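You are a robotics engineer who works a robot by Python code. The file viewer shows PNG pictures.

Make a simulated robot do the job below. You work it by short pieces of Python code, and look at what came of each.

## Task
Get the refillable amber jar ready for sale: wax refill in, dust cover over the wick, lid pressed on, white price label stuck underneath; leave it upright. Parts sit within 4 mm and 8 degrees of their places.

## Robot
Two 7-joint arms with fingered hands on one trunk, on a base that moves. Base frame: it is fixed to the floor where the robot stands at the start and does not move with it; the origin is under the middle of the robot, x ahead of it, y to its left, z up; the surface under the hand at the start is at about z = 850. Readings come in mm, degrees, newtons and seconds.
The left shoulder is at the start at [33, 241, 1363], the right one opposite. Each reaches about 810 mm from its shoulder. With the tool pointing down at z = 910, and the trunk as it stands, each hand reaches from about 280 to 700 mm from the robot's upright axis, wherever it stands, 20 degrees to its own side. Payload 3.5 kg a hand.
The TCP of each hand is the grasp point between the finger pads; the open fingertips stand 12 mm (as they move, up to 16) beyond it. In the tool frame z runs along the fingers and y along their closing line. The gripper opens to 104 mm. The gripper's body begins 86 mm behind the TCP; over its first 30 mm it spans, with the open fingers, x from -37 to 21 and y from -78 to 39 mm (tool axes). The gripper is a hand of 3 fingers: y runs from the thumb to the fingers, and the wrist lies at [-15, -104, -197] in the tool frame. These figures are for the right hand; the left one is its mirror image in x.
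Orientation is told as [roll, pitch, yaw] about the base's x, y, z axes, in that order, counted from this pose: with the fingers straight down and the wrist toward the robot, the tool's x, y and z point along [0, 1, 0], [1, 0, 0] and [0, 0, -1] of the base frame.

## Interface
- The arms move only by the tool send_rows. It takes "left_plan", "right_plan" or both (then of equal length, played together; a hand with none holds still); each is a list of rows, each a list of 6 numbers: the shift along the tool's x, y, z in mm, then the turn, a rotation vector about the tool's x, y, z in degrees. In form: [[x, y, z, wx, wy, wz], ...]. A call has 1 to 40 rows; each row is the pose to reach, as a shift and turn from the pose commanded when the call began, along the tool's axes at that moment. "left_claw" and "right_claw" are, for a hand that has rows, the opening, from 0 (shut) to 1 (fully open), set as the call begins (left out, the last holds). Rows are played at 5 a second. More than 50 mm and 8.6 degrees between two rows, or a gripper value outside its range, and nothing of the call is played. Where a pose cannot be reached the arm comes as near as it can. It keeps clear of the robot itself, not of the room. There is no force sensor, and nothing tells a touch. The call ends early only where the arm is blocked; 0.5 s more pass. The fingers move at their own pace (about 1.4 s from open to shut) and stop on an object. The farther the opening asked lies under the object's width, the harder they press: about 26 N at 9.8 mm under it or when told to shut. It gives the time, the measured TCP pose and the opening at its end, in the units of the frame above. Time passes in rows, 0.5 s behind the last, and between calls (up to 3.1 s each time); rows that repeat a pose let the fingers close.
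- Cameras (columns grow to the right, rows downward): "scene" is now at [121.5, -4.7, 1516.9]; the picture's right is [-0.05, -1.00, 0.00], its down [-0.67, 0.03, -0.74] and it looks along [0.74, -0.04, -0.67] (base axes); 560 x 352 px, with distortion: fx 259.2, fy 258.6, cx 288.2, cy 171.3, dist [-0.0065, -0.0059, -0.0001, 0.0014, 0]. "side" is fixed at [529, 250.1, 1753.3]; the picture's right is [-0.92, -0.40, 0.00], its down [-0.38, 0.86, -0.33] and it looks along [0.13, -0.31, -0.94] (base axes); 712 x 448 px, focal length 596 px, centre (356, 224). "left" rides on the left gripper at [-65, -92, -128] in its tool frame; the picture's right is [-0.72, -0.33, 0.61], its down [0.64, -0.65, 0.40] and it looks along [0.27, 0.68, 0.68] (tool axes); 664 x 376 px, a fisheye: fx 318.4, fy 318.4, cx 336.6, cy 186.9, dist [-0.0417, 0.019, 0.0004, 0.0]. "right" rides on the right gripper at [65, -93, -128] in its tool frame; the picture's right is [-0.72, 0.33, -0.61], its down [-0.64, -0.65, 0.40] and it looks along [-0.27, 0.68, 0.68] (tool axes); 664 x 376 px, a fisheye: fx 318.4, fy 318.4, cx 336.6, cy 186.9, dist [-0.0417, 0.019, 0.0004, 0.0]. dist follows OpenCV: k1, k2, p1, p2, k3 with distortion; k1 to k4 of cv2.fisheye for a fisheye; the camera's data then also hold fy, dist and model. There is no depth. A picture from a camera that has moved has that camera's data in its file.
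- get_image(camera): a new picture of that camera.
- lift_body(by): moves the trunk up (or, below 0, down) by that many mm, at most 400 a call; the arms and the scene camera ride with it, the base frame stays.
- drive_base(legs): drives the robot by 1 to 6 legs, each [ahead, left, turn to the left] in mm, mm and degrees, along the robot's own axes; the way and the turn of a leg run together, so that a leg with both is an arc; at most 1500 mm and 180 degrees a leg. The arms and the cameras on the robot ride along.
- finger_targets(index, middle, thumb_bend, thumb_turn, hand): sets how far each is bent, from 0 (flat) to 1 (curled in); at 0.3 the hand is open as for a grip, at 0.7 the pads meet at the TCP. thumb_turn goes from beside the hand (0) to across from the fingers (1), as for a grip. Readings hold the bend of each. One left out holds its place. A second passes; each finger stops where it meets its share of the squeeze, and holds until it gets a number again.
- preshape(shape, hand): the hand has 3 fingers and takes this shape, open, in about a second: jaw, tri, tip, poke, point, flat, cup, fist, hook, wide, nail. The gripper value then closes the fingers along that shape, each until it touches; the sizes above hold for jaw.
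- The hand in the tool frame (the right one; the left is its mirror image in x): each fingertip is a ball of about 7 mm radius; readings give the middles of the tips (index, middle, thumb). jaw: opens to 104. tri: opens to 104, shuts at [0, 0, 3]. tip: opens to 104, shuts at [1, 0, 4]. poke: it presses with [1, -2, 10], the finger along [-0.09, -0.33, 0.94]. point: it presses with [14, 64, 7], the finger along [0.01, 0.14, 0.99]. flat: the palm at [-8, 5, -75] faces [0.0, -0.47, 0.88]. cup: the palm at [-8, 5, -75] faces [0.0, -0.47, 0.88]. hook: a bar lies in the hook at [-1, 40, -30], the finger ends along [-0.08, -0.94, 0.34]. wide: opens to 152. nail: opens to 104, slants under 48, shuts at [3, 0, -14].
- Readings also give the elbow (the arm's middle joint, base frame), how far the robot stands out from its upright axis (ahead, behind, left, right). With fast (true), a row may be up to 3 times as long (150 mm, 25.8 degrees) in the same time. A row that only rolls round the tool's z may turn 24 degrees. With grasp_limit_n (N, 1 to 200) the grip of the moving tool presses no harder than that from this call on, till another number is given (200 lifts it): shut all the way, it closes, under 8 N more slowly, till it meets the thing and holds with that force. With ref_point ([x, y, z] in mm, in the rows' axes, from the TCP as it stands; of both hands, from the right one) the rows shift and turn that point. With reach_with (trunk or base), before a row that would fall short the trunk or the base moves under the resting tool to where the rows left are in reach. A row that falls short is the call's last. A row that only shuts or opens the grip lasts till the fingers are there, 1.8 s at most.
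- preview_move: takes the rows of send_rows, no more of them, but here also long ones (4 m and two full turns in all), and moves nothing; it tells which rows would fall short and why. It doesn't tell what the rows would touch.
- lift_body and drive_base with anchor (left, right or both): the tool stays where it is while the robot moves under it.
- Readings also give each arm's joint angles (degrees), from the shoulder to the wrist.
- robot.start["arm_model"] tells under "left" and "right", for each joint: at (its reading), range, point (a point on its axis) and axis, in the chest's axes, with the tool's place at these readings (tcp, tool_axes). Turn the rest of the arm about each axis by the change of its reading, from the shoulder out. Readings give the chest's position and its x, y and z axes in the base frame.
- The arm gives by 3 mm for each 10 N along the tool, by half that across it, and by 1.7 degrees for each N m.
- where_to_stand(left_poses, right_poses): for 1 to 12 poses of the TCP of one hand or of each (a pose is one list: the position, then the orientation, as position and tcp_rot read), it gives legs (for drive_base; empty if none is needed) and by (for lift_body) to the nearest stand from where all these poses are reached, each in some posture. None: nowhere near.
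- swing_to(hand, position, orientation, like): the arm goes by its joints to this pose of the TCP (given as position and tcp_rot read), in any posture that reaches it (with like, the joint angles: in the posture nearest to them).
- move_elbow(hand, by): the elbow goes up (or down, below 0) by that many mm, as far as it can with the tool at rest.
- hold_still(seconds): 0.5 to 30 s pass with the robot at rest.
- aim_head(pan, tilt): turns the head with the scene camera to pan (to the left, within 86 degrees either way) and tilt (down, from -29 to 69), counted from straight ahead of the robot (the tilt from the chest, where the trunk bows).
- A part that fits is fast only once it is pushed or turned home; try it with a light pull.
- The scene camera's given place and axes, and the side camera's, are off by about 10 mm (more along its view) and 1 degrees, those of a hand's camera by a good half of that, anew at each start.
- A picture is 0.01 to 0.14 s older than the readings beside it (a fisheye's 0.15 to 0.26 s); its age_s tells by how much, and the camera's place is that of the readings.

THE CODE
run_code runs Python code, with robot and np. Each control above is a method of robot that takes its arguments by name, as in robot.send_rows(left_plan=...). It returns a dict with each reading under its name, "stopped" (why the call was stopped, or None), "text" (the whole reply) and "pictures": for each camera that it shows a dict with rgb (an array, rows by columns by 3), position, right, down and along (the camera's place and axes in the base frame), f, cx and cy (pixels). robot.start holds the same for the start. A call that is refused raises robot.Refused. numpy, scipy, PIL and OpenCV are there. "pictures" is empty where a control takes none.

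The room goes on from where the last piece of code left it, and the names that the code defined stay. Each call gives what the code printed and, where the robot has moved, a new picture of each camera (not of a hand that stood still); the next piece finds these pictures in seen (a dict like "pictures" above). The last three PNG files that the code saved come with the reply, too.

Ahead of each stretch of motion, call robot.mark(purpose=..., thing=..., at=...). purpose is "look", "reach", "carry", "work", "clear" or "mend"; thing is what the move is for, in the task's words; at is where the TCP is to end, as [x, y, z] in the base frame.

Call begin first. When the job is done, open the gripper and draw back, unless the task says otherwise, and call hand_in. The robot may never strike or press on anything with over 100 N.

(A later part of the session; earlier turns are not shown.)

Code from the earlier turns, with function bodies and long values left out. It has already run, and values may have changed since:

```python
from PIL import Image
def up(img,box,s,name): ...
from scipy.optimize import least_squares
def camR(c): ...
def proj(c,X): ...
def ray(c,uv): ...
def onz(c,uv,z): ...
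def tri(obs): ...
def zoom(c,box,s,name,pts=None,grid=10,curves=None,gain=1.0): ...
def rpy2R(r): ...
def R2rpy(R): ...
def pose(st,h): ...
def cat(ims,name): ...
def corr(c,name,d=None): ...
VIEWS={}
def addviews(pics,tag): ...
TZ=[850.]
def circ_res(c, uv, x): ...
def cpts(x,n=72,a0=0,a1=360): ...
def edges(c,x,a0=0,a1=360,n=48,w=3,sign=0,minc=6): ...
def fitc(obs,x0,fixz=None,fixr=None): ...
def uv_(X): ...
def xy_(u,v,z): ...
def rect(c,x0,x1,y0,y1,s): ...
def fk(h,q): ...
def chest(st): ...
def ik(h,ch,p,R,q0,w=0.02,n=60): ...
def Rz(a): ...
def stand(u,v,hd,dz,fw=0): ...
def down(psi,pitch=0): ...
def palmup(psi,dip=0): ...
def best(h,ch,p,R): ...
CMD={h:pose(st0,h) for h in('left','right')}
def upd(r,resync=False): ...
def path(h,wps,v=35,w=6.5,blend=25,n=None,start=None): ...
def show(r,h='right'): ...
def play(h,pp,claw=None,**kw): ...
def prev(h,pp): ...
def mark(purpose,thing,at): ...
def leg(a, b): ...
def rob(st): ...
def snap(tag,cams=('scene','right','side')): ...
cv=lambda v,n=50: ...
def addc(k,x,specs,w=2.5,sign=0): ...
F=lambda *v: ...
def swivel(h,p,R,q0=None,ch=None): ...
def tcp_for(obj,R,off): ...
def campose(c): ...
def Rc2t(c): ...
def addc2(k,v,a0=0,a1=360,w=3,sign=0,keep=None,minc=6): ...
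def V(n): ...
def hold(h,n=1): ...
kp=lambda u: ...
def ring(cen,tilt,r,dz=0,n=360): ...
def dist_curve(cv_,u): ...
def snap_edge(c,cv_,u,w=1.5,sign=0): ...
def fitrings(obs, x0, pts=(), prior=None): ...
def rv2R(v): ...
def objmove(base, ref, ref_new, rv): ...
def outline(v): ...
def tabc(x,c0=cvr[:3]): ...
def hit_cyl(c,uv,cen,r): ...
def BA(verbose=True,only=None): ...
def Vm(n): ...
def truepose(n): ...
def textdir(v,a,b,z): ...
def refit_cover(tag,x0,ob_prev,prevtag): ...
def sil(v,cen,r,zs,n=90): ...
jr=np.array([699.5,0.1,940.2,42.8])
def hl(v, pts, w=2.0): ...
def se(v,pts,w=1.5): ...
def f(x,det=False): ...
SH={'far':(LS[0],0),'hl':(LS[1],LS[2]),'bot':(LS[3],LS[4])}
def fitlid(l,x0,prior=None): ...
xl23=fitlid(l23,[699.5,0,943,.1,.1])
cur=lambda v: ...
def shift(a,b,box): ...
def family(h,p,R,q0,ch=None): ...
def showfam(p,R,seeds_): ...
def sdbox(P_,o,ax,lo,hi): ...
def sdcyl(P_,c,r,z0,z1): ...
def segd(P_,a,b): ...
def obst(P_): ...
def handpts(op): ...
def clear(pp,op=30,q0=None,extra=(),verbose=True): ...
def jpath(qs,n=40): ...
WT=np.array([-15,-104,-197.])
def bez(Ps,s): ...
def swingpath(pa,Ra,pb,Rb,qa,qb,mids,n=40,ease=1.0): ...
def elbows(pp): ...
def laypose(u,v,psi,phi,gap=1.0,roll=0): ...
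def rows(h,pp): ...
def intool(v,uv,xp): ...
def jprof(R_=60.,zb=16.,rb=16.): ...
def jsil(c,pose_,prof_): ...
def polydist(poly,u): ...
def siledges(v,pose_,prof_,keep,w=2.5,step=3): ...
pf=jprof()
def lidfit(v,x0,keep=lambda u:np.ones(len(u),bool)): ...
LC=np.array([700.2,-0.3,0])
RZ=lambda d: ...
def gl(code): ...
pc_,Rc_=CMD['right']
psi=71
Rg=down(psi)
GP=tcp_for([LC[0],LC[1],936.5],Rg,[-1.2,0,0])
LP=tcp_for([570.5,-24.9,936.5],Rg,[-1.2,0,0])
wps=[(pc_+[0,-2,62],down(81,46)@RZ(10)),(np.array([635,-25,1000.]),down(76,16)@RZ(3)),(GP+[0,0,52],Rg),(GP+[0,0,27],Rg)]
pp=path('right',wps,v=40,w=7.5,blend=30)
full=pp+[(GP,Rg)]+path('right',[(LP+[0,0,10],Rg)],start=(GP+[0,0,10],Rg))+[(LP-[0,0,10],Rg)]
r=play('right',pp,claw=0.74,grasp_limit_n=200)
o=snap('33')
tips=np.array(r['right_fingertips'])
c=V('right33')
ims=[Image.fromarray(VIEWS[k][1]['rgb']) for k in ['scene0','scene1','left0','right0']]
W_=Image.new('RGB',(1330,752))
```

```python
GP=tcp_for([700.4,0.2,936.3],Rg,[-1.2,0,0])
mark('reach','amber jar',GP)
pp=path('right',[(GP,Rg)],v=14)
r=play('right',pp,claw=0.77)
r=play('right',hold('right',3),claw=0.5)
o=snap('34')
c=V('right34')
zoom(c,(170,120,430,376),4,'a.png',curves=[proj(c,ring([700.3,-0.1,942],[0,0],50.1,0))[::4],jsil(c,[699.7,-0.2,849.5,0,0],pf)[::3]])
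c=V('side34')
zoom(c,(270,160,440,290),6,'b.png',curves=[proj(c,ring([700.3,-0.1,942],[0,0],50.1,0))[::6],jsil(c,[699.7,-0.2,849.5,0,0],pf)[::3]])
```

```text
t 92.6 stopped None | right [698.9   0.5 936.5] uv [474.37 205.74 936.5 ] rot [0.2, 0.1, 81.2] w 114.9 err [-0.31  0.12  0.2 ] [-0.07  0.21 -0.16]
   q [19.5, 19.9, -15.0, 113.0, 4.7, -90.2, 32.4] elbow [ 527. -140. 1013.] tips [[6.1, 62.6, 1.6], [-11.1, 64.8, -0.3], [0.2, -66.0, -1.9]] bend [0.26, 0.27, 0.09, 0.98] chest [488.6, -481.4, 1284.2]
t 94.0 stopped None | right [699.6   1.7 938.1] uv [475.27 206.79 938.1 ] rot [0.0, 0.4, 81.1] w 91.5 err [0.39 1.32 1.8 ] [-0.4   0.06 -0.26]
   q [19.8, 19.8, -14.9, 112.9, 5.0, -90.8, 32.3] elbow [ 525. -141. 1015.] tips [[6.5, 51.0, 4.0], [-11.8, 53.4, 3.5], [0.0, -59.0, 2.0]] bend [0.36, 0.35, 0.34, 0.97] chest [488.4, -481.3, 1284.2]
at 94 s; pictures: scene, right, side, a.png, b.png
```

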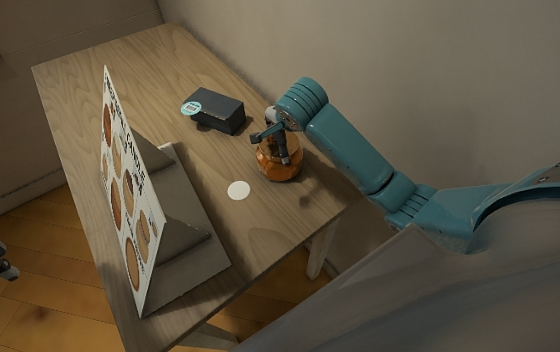

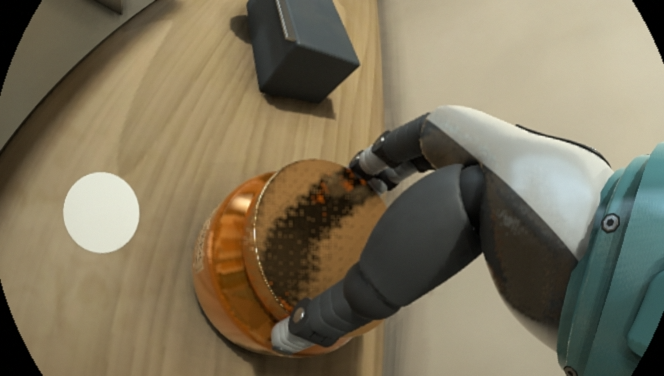

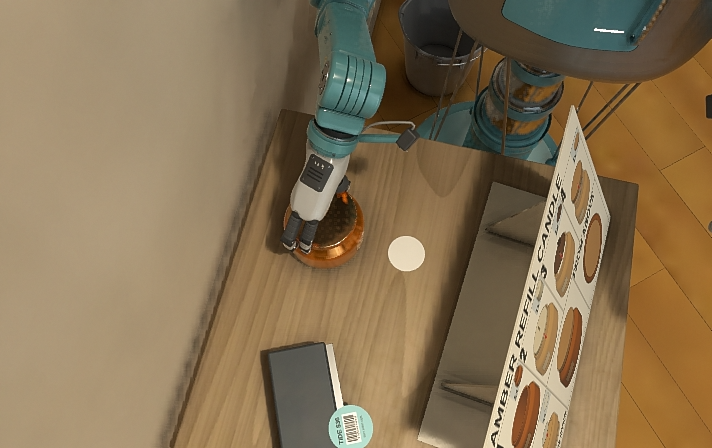

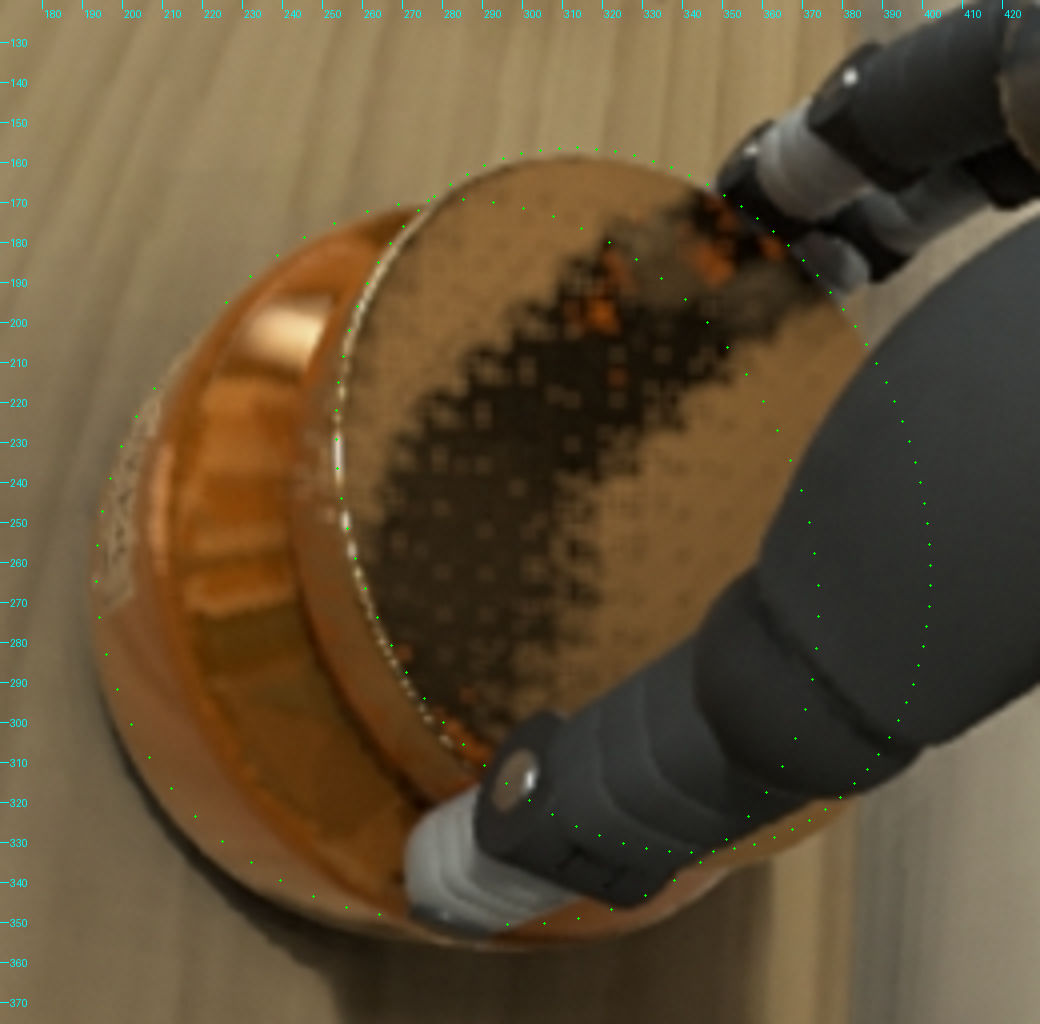

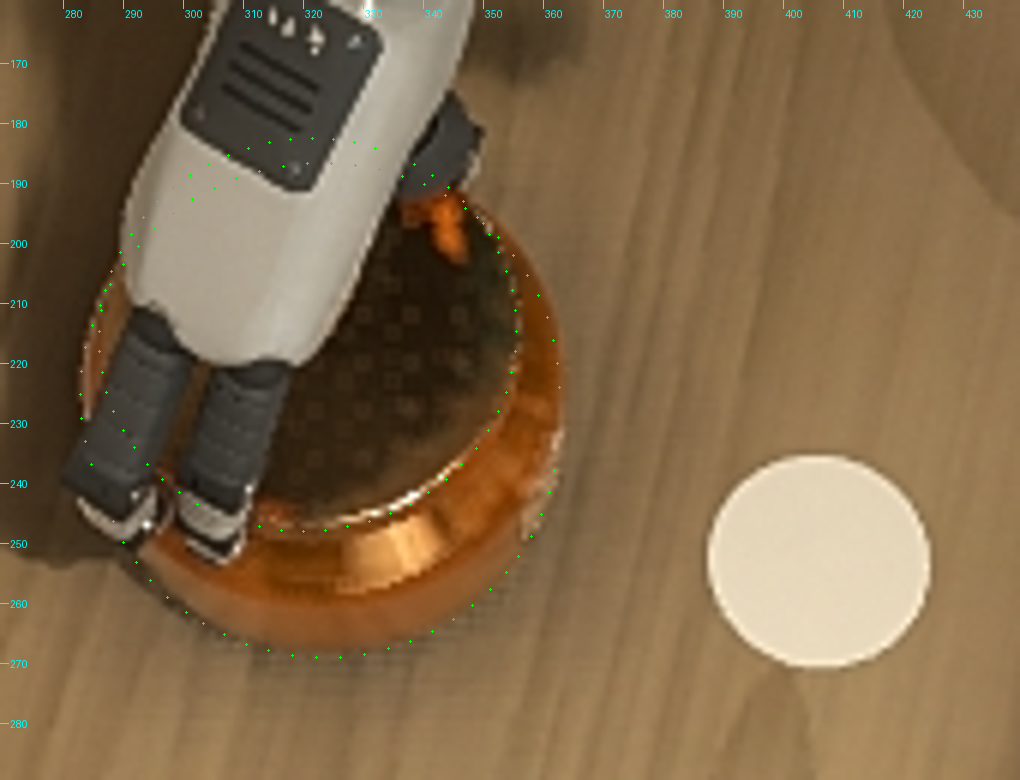

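```python
LP=GP+[570.5-699.7,-24.8+0.2,0]
mark('carry','amber jar onto the white price label',LP)
pp=[(GP+[0,0,z],Rg) for z in (2,5,9,13,15)]
r=play('right',pp)
o=snap('35')
c=V('right35')
zoom(c,(170,120,430,376),4,'a.png',curves=[proj(c,ring([700.0,-1.0,955],[0,0],50.1,0))[::4],jsil(c,[699.4,-1.0,862.5,0,0],pf)[::3]])
c=V('side35')
i1=zoom(c,(270,160,380,290),6,None,curves=[proj(c,ring([700.0,-1.0,955],[0,0],50.1,0))[::6],jsil(c,[699.4,-1.0,862.5,0,0],pf)[::3]])
c=V('scene35')
i2=zoom(c,(245,115,325,195),9.75,None,curves=[proj(c,ring([700.0,-1.0,955],[0,0],50.1,0))[::8],jsil(c,[699.4,-1.0,862.5,0,0],pf)[::4]])
W_=Image.new('RGB',(i1.width+i2.width,780)); W_.paste(i1,(0,0)); W_.paste(i2,(i1.width,0)); W_.save('b.png')
```

```text
t 95.3 stopped None | right [699.   -0.6 950.2] uv [474.27 204.64 950.2 ] rot [0.0, -0.1, 81.3] w 91.5 err [-0.21 -0.98 -1.1 ] [ 0.1  -0.02 -0.06]
   q [20.5, 20.0, -14.5, 114.7, 5.3, -92.8, 32.0] elbow [ 526. -131. 1015.] tips [[6.5, 51.0, 4.0], [-11.8, 53.4, 3.5], [-0.5, -57.5, 2.1]] bend [0.36, 0.35, 0.34, 0.97] chest [488.6, -481.4, 1284.2]
at 95 s; pictures: scene, right, side, a.png, b.png
```

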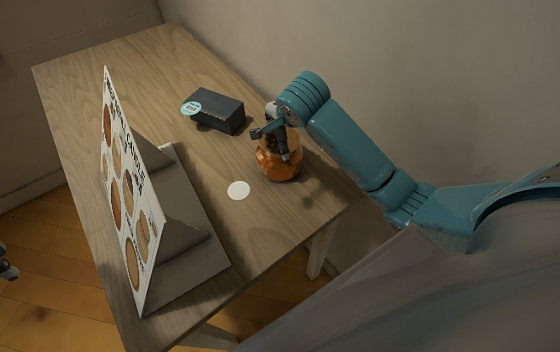

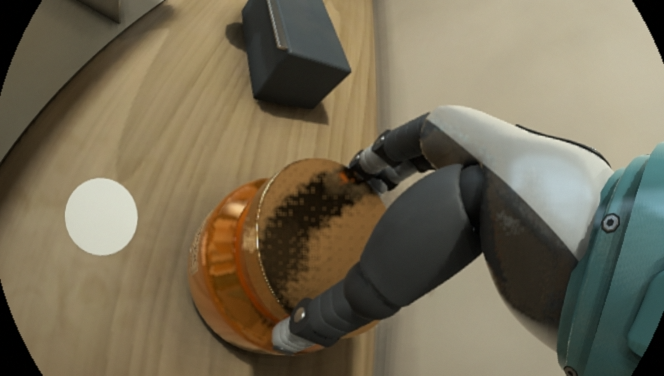

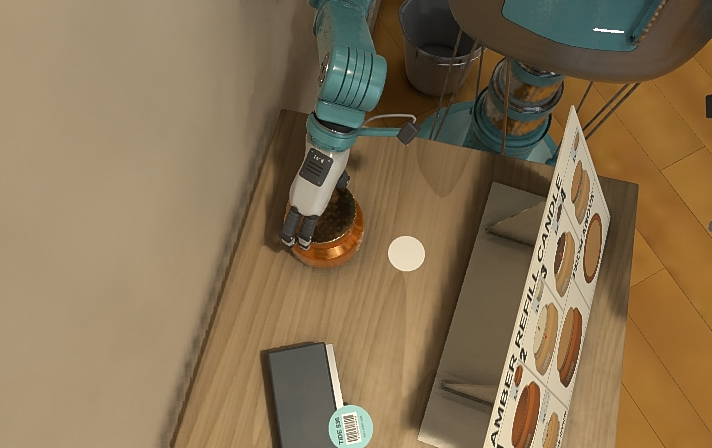

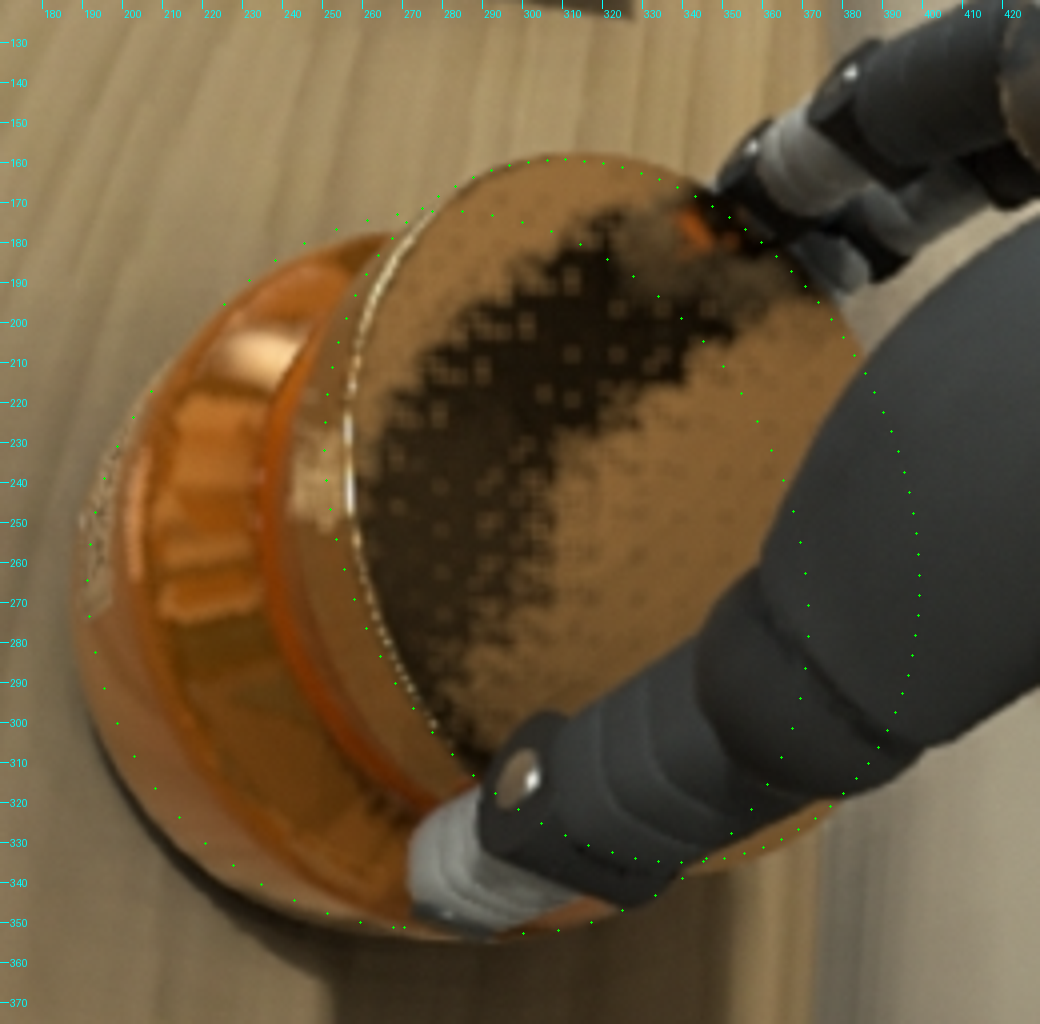

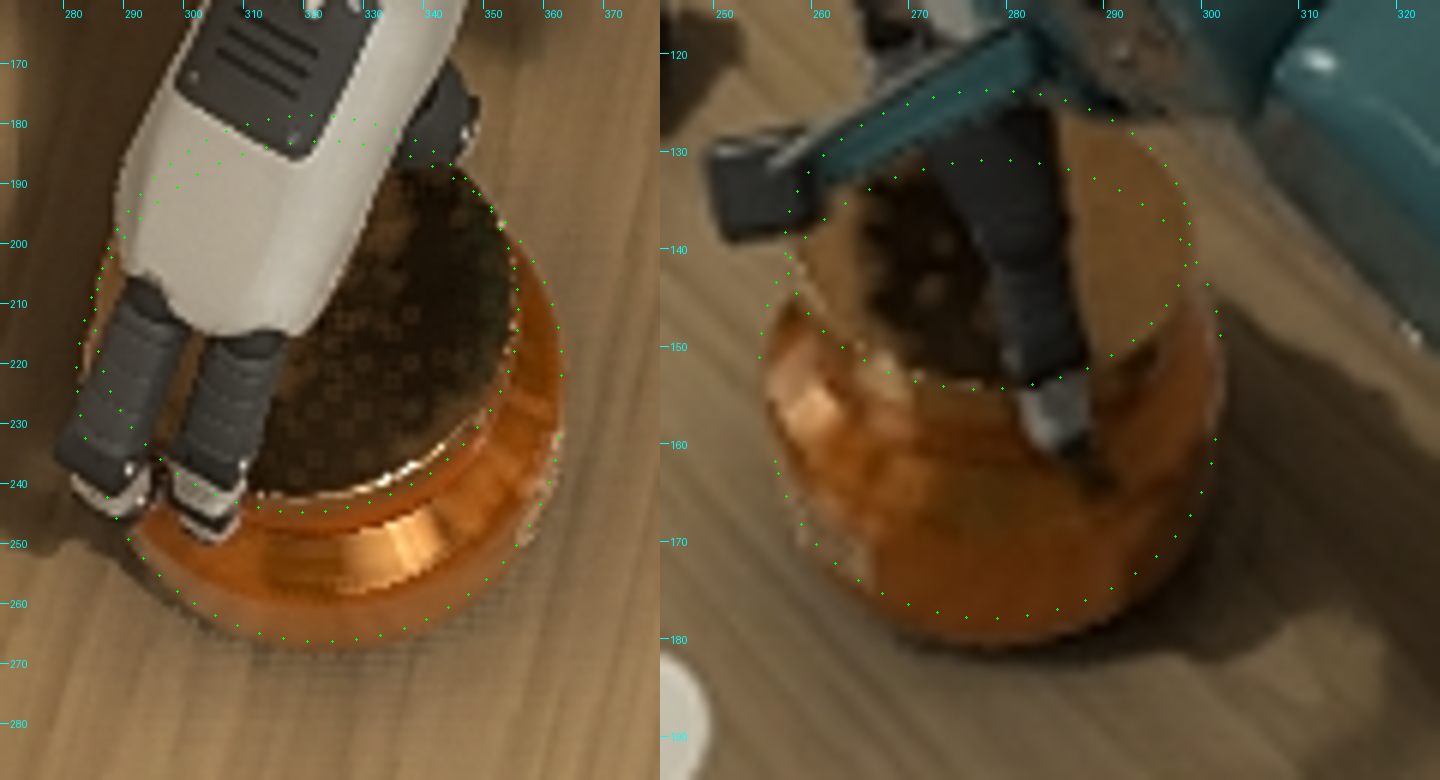

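```python
print(SH, pf)
ims=[zoom(V(v),(180,140,400,370),3.2,None,gain=1.3) for v in ['right34','right35']]
W_=Image.new('RGB',(sum(i.width for i in ims),ims[0].height)); W_.paste(ims[0],(0,0)); W_.paste(ims[1],(ims[0].width,0)); W_.save('a.png')
ims=[zoom(V(v),(275,175,375,275),7,None,gain=1.3) for v in ['side34','side35']]
W_=Image.new('RGB',(sum(i.width for i in ims),ims[0].height)); W_.paste(ims[0],(0,0)); W_.paste(ims[1],(ims[0].width,0)); W_.save('b.png')
ims=[zoom(V(v),(245,115,315,190),10,None,gain=1.5) for v in ['scene34','scene35']]
W_=Image.new('RGB',(sum(i.width for i in ims),ims[0].height)); W_.paste(ims[0],(0,0)); W_.paste(ims[1],(ims[0].width,0)); W_.save('c.png')
```

```text
{'far': (np.float64(50.06646715874057), 0), 'hl': (np.float64(49.53626676074255), np.float64(0.28217815178133315)), 'bot': (np.float64(50.10923251505129), np.float64(-13.86295751489142))} [(np.float64(1.499075407413601), np.float64(50.76189218785119)), (np.float64(3.743288910096352), np.float64(54.28460175498463)), (np.float64(6.8227770183832614), np.float64(57.10643270862387)), (np.float64(10.527677706789298), np.float64(59.035081932574535)), (np.float64(15.999999999999998), np.float64(60.0)), (52, 60.0), (56, 59.0), (60, 57.2)]
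at 95 s; pictures: a.png, b.png, c.png
```

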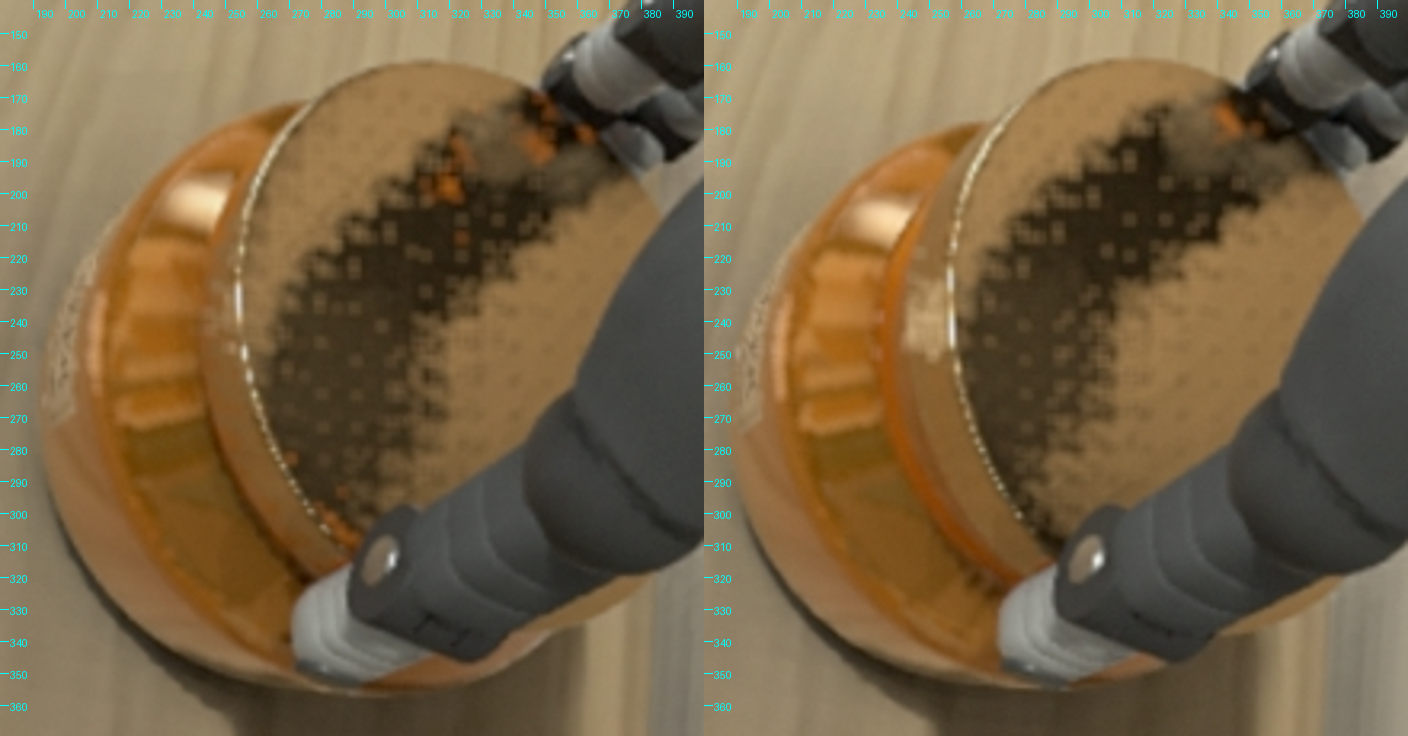

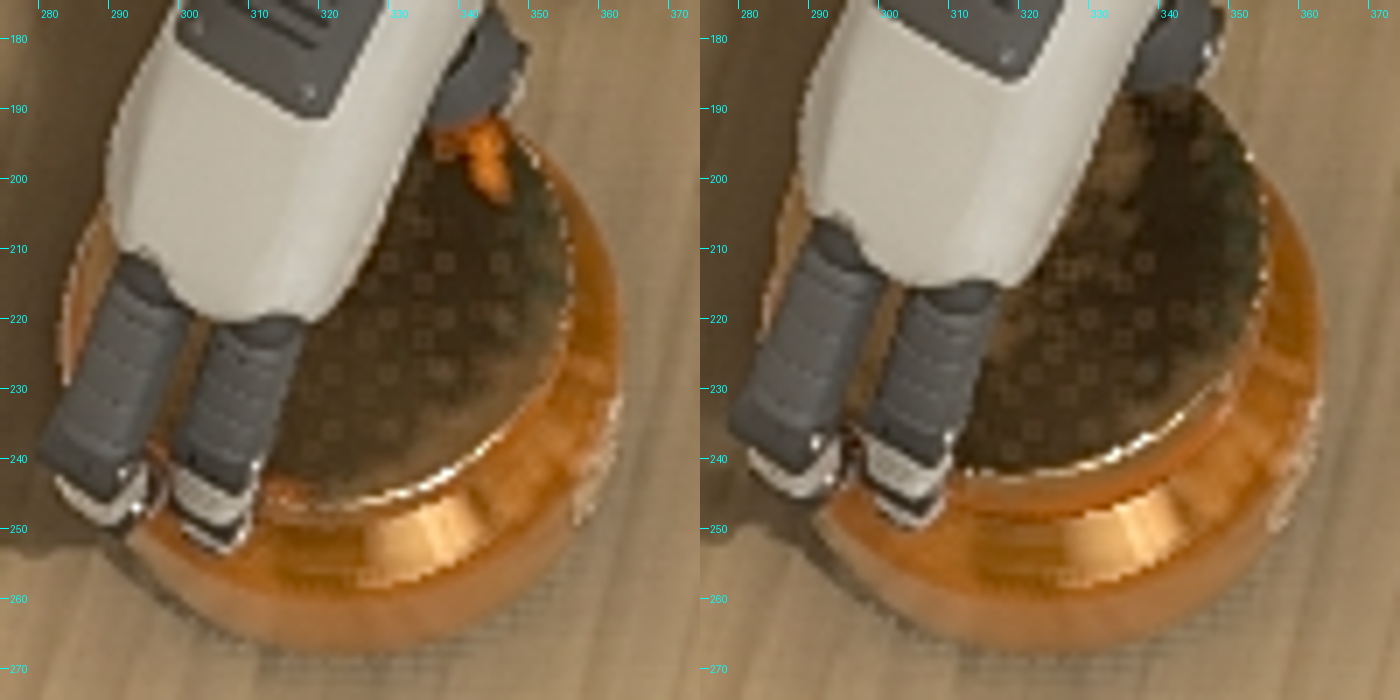

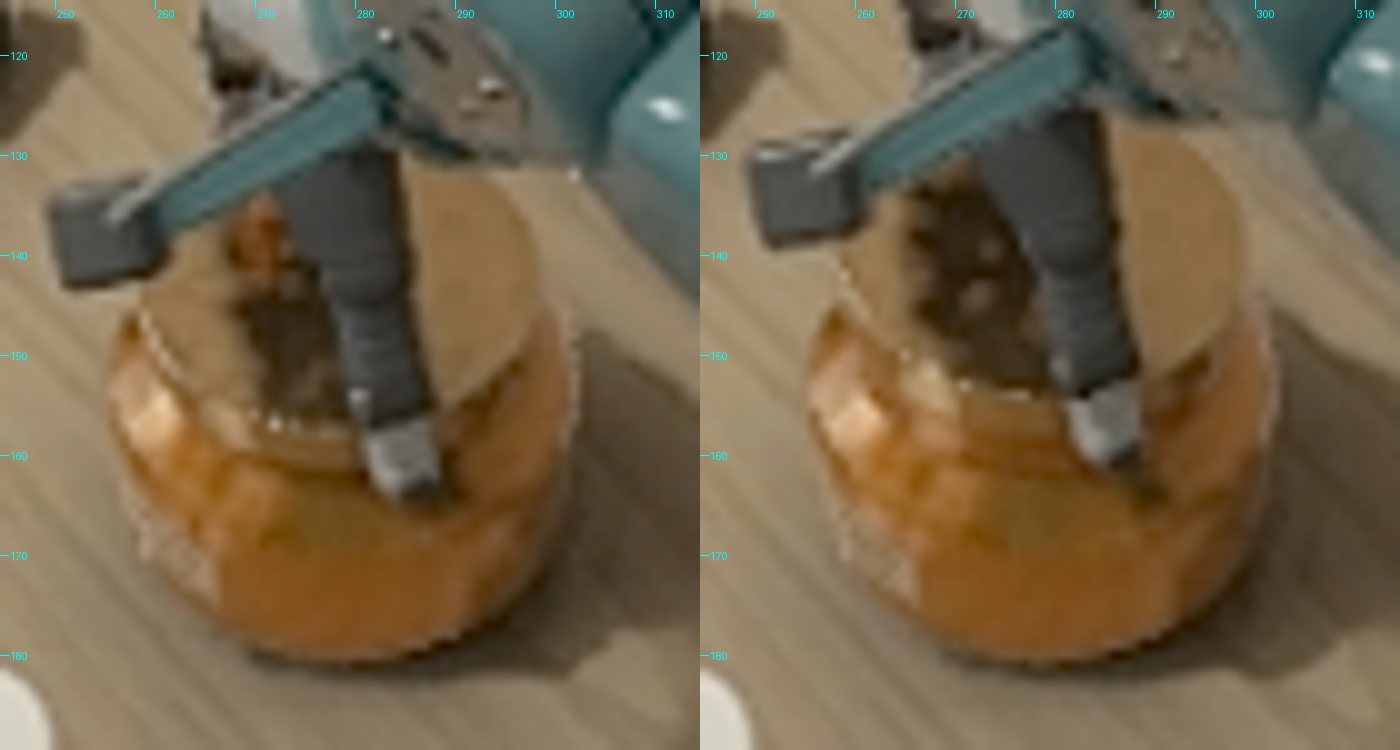

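```python
print('jr',jr,'WT',WT,'TZ',TZ,'xl23',xl23)
for k in VIEWS:
    if k.startswith('right') and int(k[5:])>=12:
        p_,R_=campose(VIEWS[k][1]); print(k,p_.round(1),R2rpy(R_).round(0))
tags=range(18,28)
W_=Image.new('RGB',(1600,640))
for i,t in enumerate(tags):
    W_.paste(zoom(V('side%d'%t),(275,175,375,275),3.2,None,gain=1.3,grid=0),((i%5)*320,(i//5)*320))
W_.save('a.png')
W_=Image.new('RGB',(1660,752*2//2+376))
for i,t in enumerate(range(19,28)):
    W_.paste(Image.fromarray(VIEWS['right%d'%t][1]['rgb']).crop((40,0,590,376)),((i%3)*552,(i//3)*376))
W_.save('b.png')
```

```text
jr [699.5   0.1 940.2  42.8] WT [ -15. -104. -197.] TZ [np.float64(848.5351868425719)] xl23 [700.63   1.22 941.54   0.26  -1.2 ]
right12 [723.8   3.6 962.9] [ 6. -0. 11.]
right13 [724.1   4.7 957.7] [ 6. -1. -6.]
right14 [723.8   4.2 940.9] [ 6. -1. -6.]
right15 [723.9   4.2 941.3] [ 6. -1. -6.]
right16 [726.4   1.9 944.2] [ 6. -1. -6.]
right17 [ 615.9 -150.   894.8] [ 0. -0. 95.]
right18 [ 616.3 -150.3  861.6] [ 0. -0. 95.]
right19 [ 616.6 -147.9  861.9] [ 0. -0. 95.]
right20 [698.   -1.6 958.4] [ 0. -0. 95.]
right21 [696.7   2.4 948.9] [ 3.  0. 95.]
right22 [698.7   2.5 943.3] [ 5.  0. 96.]
right23 [698.5   0.9 962.6] [ 0.  0. 92.]
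right24 [699.8   4.7 955.8] [ 0. -1. 92.]
right25 [700.    2.9 941.4] [ 0.  0. 92.]
right26 [700.    2.6 945.4] [ 0.  0. 92.]
right27 [575.1 120.7 925.7] [ -40.   90. -141.]
right28 [582.  161.2 923.8] [ -15.   90. -117.]
right29 [569.7 118.2 955.9] [ -28.   90. -129.]
right30 [570.1 -36.6 902.2] [ 15. -51.  74.]
right31 [574.8 -55.4 895.5] [ 15. -50.  74.]
right32 [574.8 -55.4 895.5] [ 15. -50.  74.]
right33 [700.2   0.1 963.3] [-0.  0. 81.]
right34 [698.8  -0.5 937.4] [ 0.  1. 81.]
right35 [698.8  -0.1 952.1] [ 0.  0. 81.]
at 95 s; pictures: a.png, b.png
```

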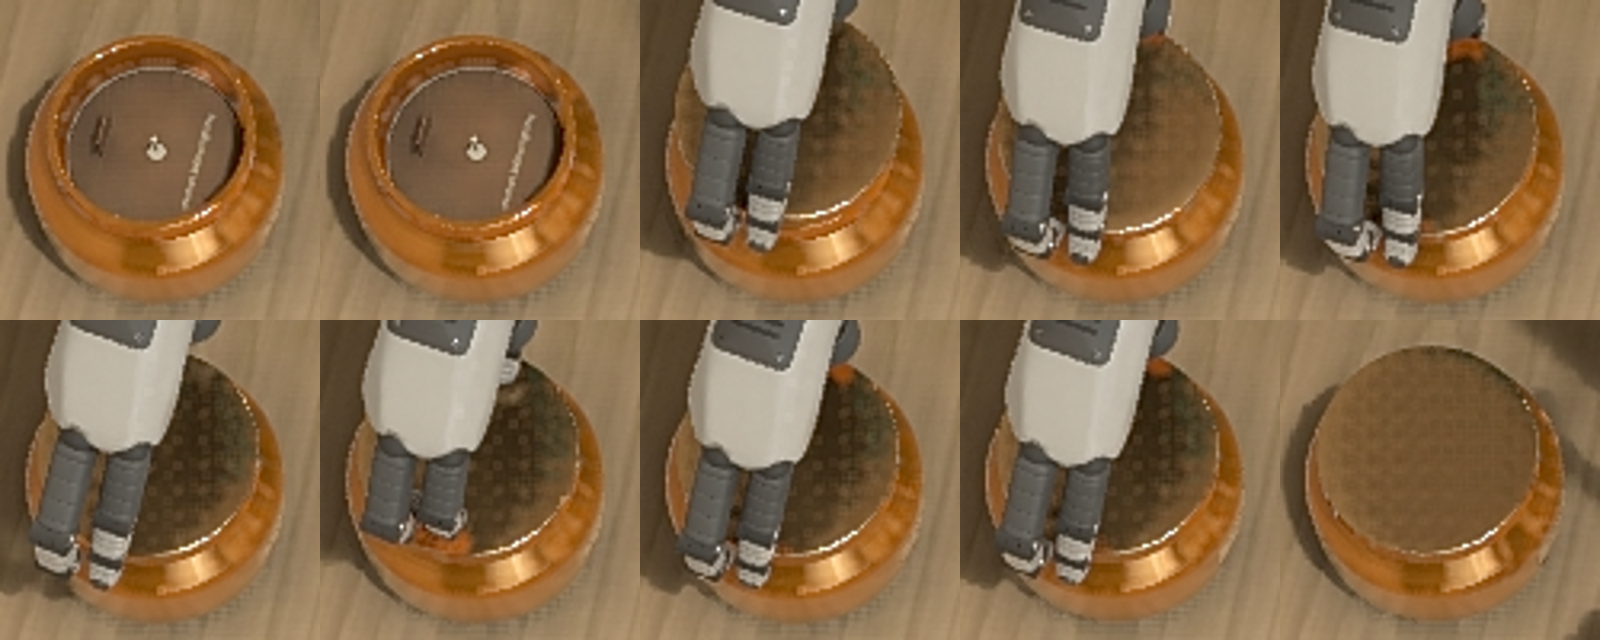

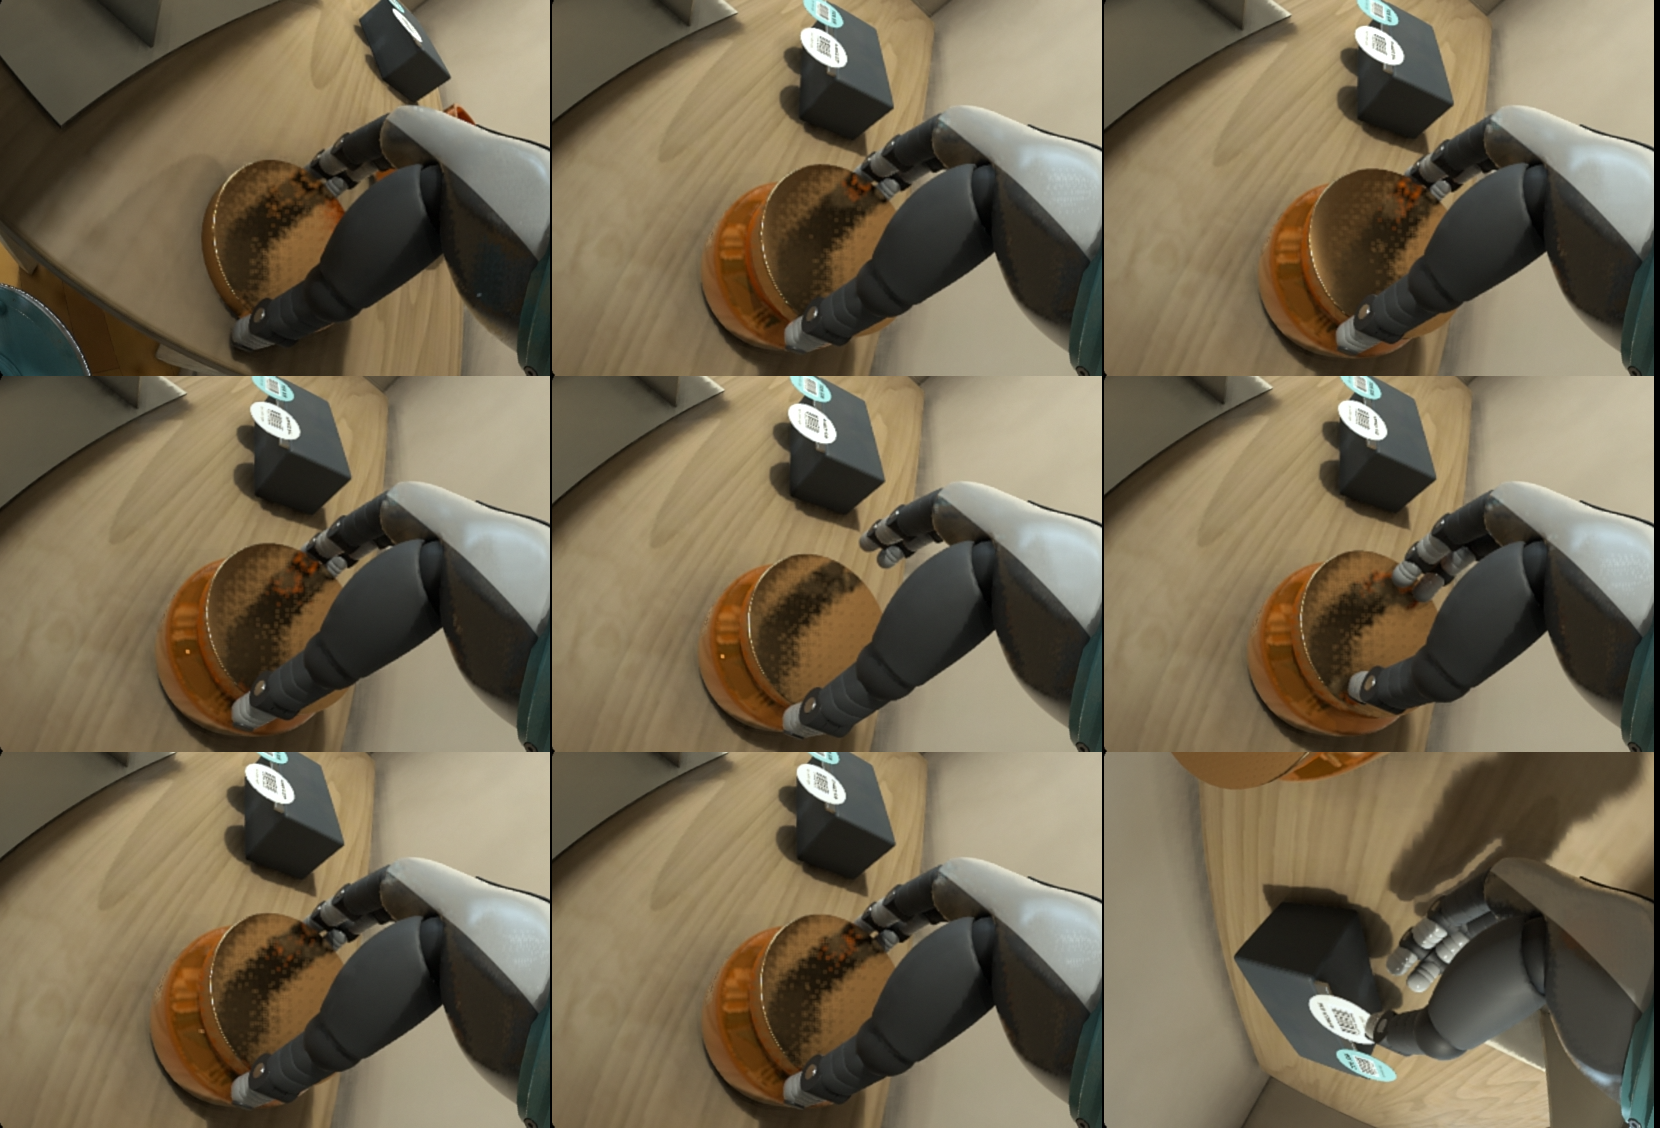

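```python
def lidobs(t,x0):
    # automatic picks around a predicted pose
    out=[]
    v='right%d'%t; c=V(v)
    q=proj(c,ring(x0[:3],x0[3:],*SH['hl']))[:-1:4]; m_=(q[:,0]<285)&(q[:,1]>178)&(q[:,1]<302); qq=q[m_]; qq=qq[np.argsort(qq[:,1])]
    out.append((v,'hl',hl(v,qq,w=3.0)))
    q=proj(c,ring(x0[:3],x0[3:],*SH['far']))[:-1:3]; m_=(q[:,0]>285)&(q[:,0]<342)&(q[:,1]<200); out.append((v,'far',se(v,q[m_],w=3)))
    m_=(q[:,0]>376)&(q[:,1]>195)&(q[:,1]<209)
    if m_.sum()>1: out.append((v,'far',se(v,q[m_],w=3)))
    v='side%d'%t; c=V(v)
    q=proj(c,ring(x0[:3],x0[3:],*SH['hl']))[:-1:6]; m_=(q[:,0]>316)&(q[:,1]>200); qq=q[m_]; a=np.arctan2(qq[:,1]-212,qq[:,0]-320); qq=qq[np.argsort(a)]
    out.append((v,'hl',hl(v,qq,w=1.6)))
    v='scene%d'%t; c=V(v)
    q=proj(c,ring(x0[:3],x0[3:],*SH['far']))[:-1:8]; m_=(q[:,0]>293)&(q[:,1]>(129 if t==35 else 133))&(q[:,1]<141); out.append((v,'far',se(v,q[m_],w=1.5)))
    return out
res={}
for t,x0 in [(34,[700,-0.8,942,0,0]),(35,[700,-0.8,956,0,4])]:
    x=np.array(x0,float)
    for it in range(2):
        ob=lidobs(t,x)
        x,e,sd=fitrings([(v,*SH[k],u) for v,k,u in ob],x)
    print(t,x,e,sd); res[t]=(x,ob)
    xr,e,sd=fitrings([(v,*SH[k],u) for v,k,u in ob if v.startswith('right')],x); print('   hand only',xr,e,sd)
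x,ob=res[35]
ims=[zoom(V('right35'),(220,140,410,350),4,None,gain=1.3,pts=np.concatenate([u for v,k,u in ob if v=='right35']),curves=[proj(V('right35'),ring(x[:3],x[3:],*SH[k]))[::5] for k in ('far','bot')]),
     zoom(V('side35'),(275,170,375,275),8,None,gain=1.3,pts=np.concatenate([u for v,k,u in ob if v=='side35']),curves=[proj(V('side35'),ring(x[:3],x[3:],*SH[k]))[::8] for k in ('far','bot')])]
W_=Image.new('RGB',(sum(i.width for i in ims),ims[0].height)); W_.paste(ims[0],(0,0)); W_.paste(ims[1],(ims[0].width,0)); W_.save('a.png')
# jar place from its outline in the fixed camera
def jarxy(v,keep,x0=[699.7,-0.2,849.5,0,0]):
    x0=np.array(x0,float); u=siledges(v,x0,pf,keep)
    s=least_squares(lambda a:polydist(jsil(V(v),np.r_[a,x0[2:]],pf),u),x0[:2],loss='soft_l1',f_scale=.3,diff_step=None,x_scale=1.0); return s.x.round(2),np.sqrt(np.mean(s.fun**2)).round(2),len(u)
for t in [18,23,24,25,26,32,33,34,35]:
    print(t,jarxy('side%d'%t,lambda p:(p[0]>305 and p[1]>252) or (p[0]>356 and 203<p[1]<230)))
```

```text
34 [700.13  -2.01 942.8   -0.28  -0.52] 0.48857851663815005 [0.14 0.33 0.51 0.36 0.32]
   hand only [699.15  -5.18 947.04  -1.82   0.14] 0.2543718985246809 [0.18 0.44 0.59 0.35 0.33]
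35 [700.27  -2.26 956.2    1.71   5.01] 0.7346516110586092 [0.16 0.35 0.51 0.37 0.3 ]
   hand only [700.54  -1.72 955.32   2.32   5.25] 0.7400460298631835 [0.57 1.62 2.13 0.98 0.38]
18 (array([699.52,  -0.15]), np.float64(0.19), 29)
23 (array([699.56,  -0.15]), np.float64(0.21), 29)
24 (array([699.63,  -0.09]), np.float64(0.25), 29)
25 (array([699.74,   0.06]), np.float64(0.21), 29)
26 (array([700.36,  -0.45]), np.float64(0.29), 29)
32 (array([700.36,  -0.62]), np.float64(0.33), 29)
33 (array([700.42,  -0.55]), np.float64(0.26), 29)
34 (array([699.76,  -1.63]), np.float64(0.35), 29)
35 (array([699.74,  -1.81]), np.float64(0.33), 29)
at 95 s; pictures: a.png
```

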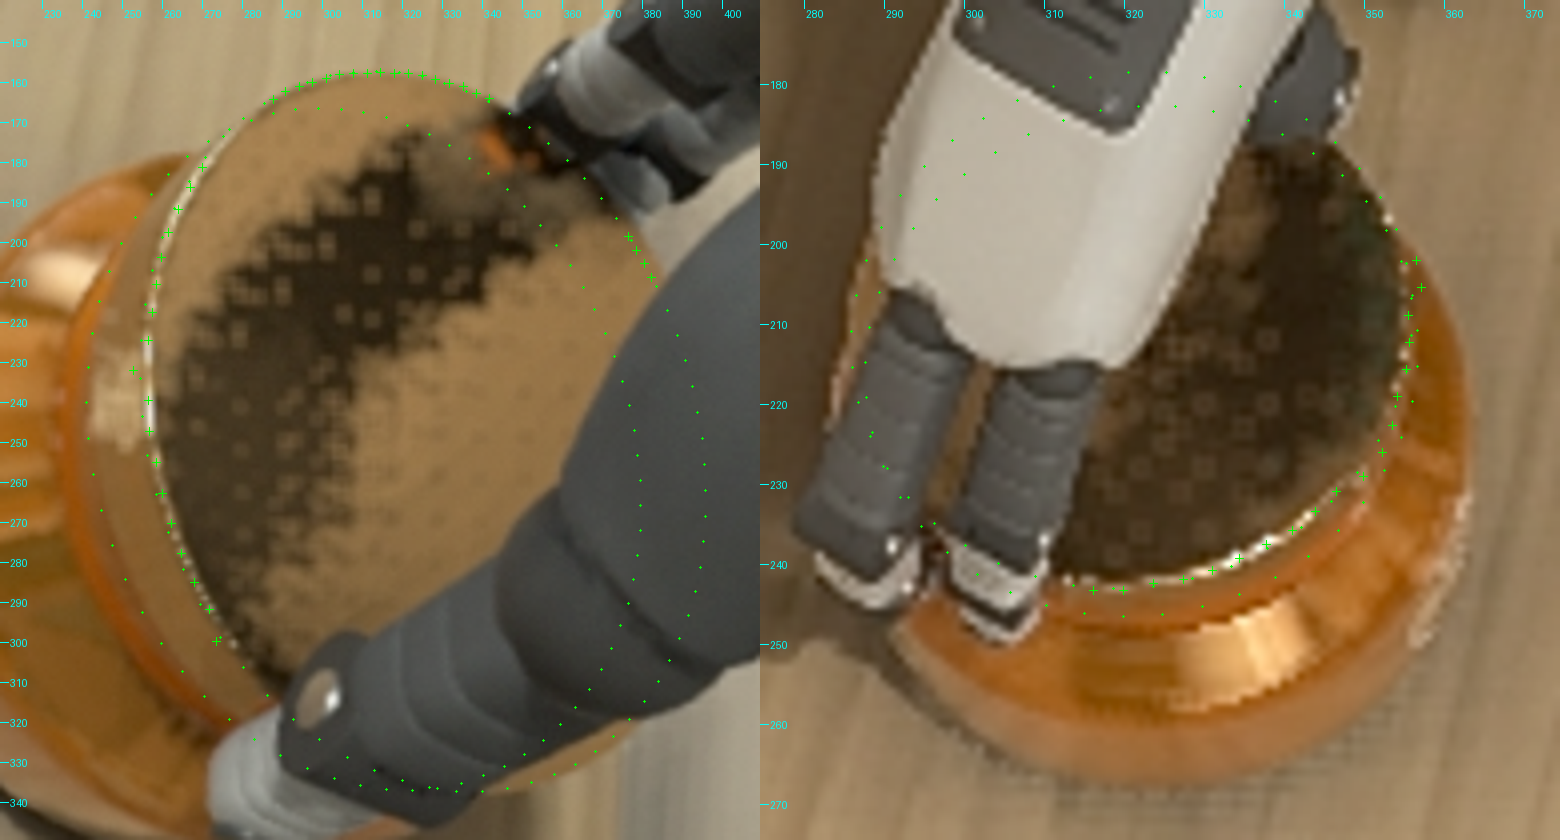

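```python
ref=res[35][0][:3].copy(); base=CMD['right']
rv=np.array([-2.0,-5.4,0])
tgt=np.array([700.15,-2.15,956.0])
mark('mend','lid',objmove(base,ref,[700.15,-2.15,942.5],rv)[0])
pp=[objmove(base,ref,ref+(tgt-ref)*s,rv*s) for s in (0.2,0.55,0.85,1.0)]
r=play('right',pp,claw=0.5,grasp_limit_n=2)
o=snap('36')
x=np.array([700.15,-2.15,956,0,0.])
for it in range(2):
    ob=[q for q in lidobs(36,x) if not q[0].startswith('scene')]
    x,e,sd=fitrings([(v,*SH[k],u) for v,k,u in ob],x)
print(x,e,sd); res[36]=(x,ob)
def lidpic(t,x,ob,name='a.png'):
    ims=[zoom(V('right%d'%t),(200,130,410,360),3.6,None,gain=1.3,pts=np.concatenate([u for v,k,u in ob if v.startswith('right')]),curves=[proj(V('right%d'%t),ring(x[:3],x[3:],*SH[k]))[::5] for k in ('far','bot')]),
     zoom(V('side%d'%t),(275,170,375,275),7.8,None,gain=1.3,pts=np.concatenate([u for v,k,u in ob if v.startswith('side')]),curves=[proj(V('side%d'%t),ring(x[:3],x[3:],*SH[k]))[::8] for k in ('far','bot')])]
    W_=Image.new('RGB',(sum(i.width for i in ims),ims[0].height)); W_.paste(ims[0],(0,0)); W_.paste(ims[1],(ims[0].width,0)); W_.save(name)
lidpic(36,x,ob)
zoom(V('scene36'),(245,115,315,190),10,'b.png',gain=1.5,curves=[proj(V('scene36'),ring(x[:3],x[3:],*SH[k]))[::8] for k in ('far','bot')])
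```

```text
t 96.6 stopped None | right [699.3   0.1 952.2] uv [474.69 205.27 952.2 ] rot [-5.7, 1.4, 81.1] w 91.8 err [-0.27 -0.21  1.27] [-0.24 -0.02 -0.2 ]
   q [23.9, 19.5, -18.5, 112.6, 1.5, -97.3, 31.1] elbow [ 523. -120. 1022.] tips [[4.2, 52.3, 5.0], [-10.7, 54.9, 4.1], [1.6, -60.0, 1.1]] bend [0.36, 0.33, 0.34, 0.97] chest [488.6, -481.4, 1284.2]
[699.9   -1.85 957.22  -0.2    1.65] 0.7387208992871499 [0.16 0.27 0.32 0.32 0.41]
at 97 s; pictures: scene, right, side, a.png, b.png
```

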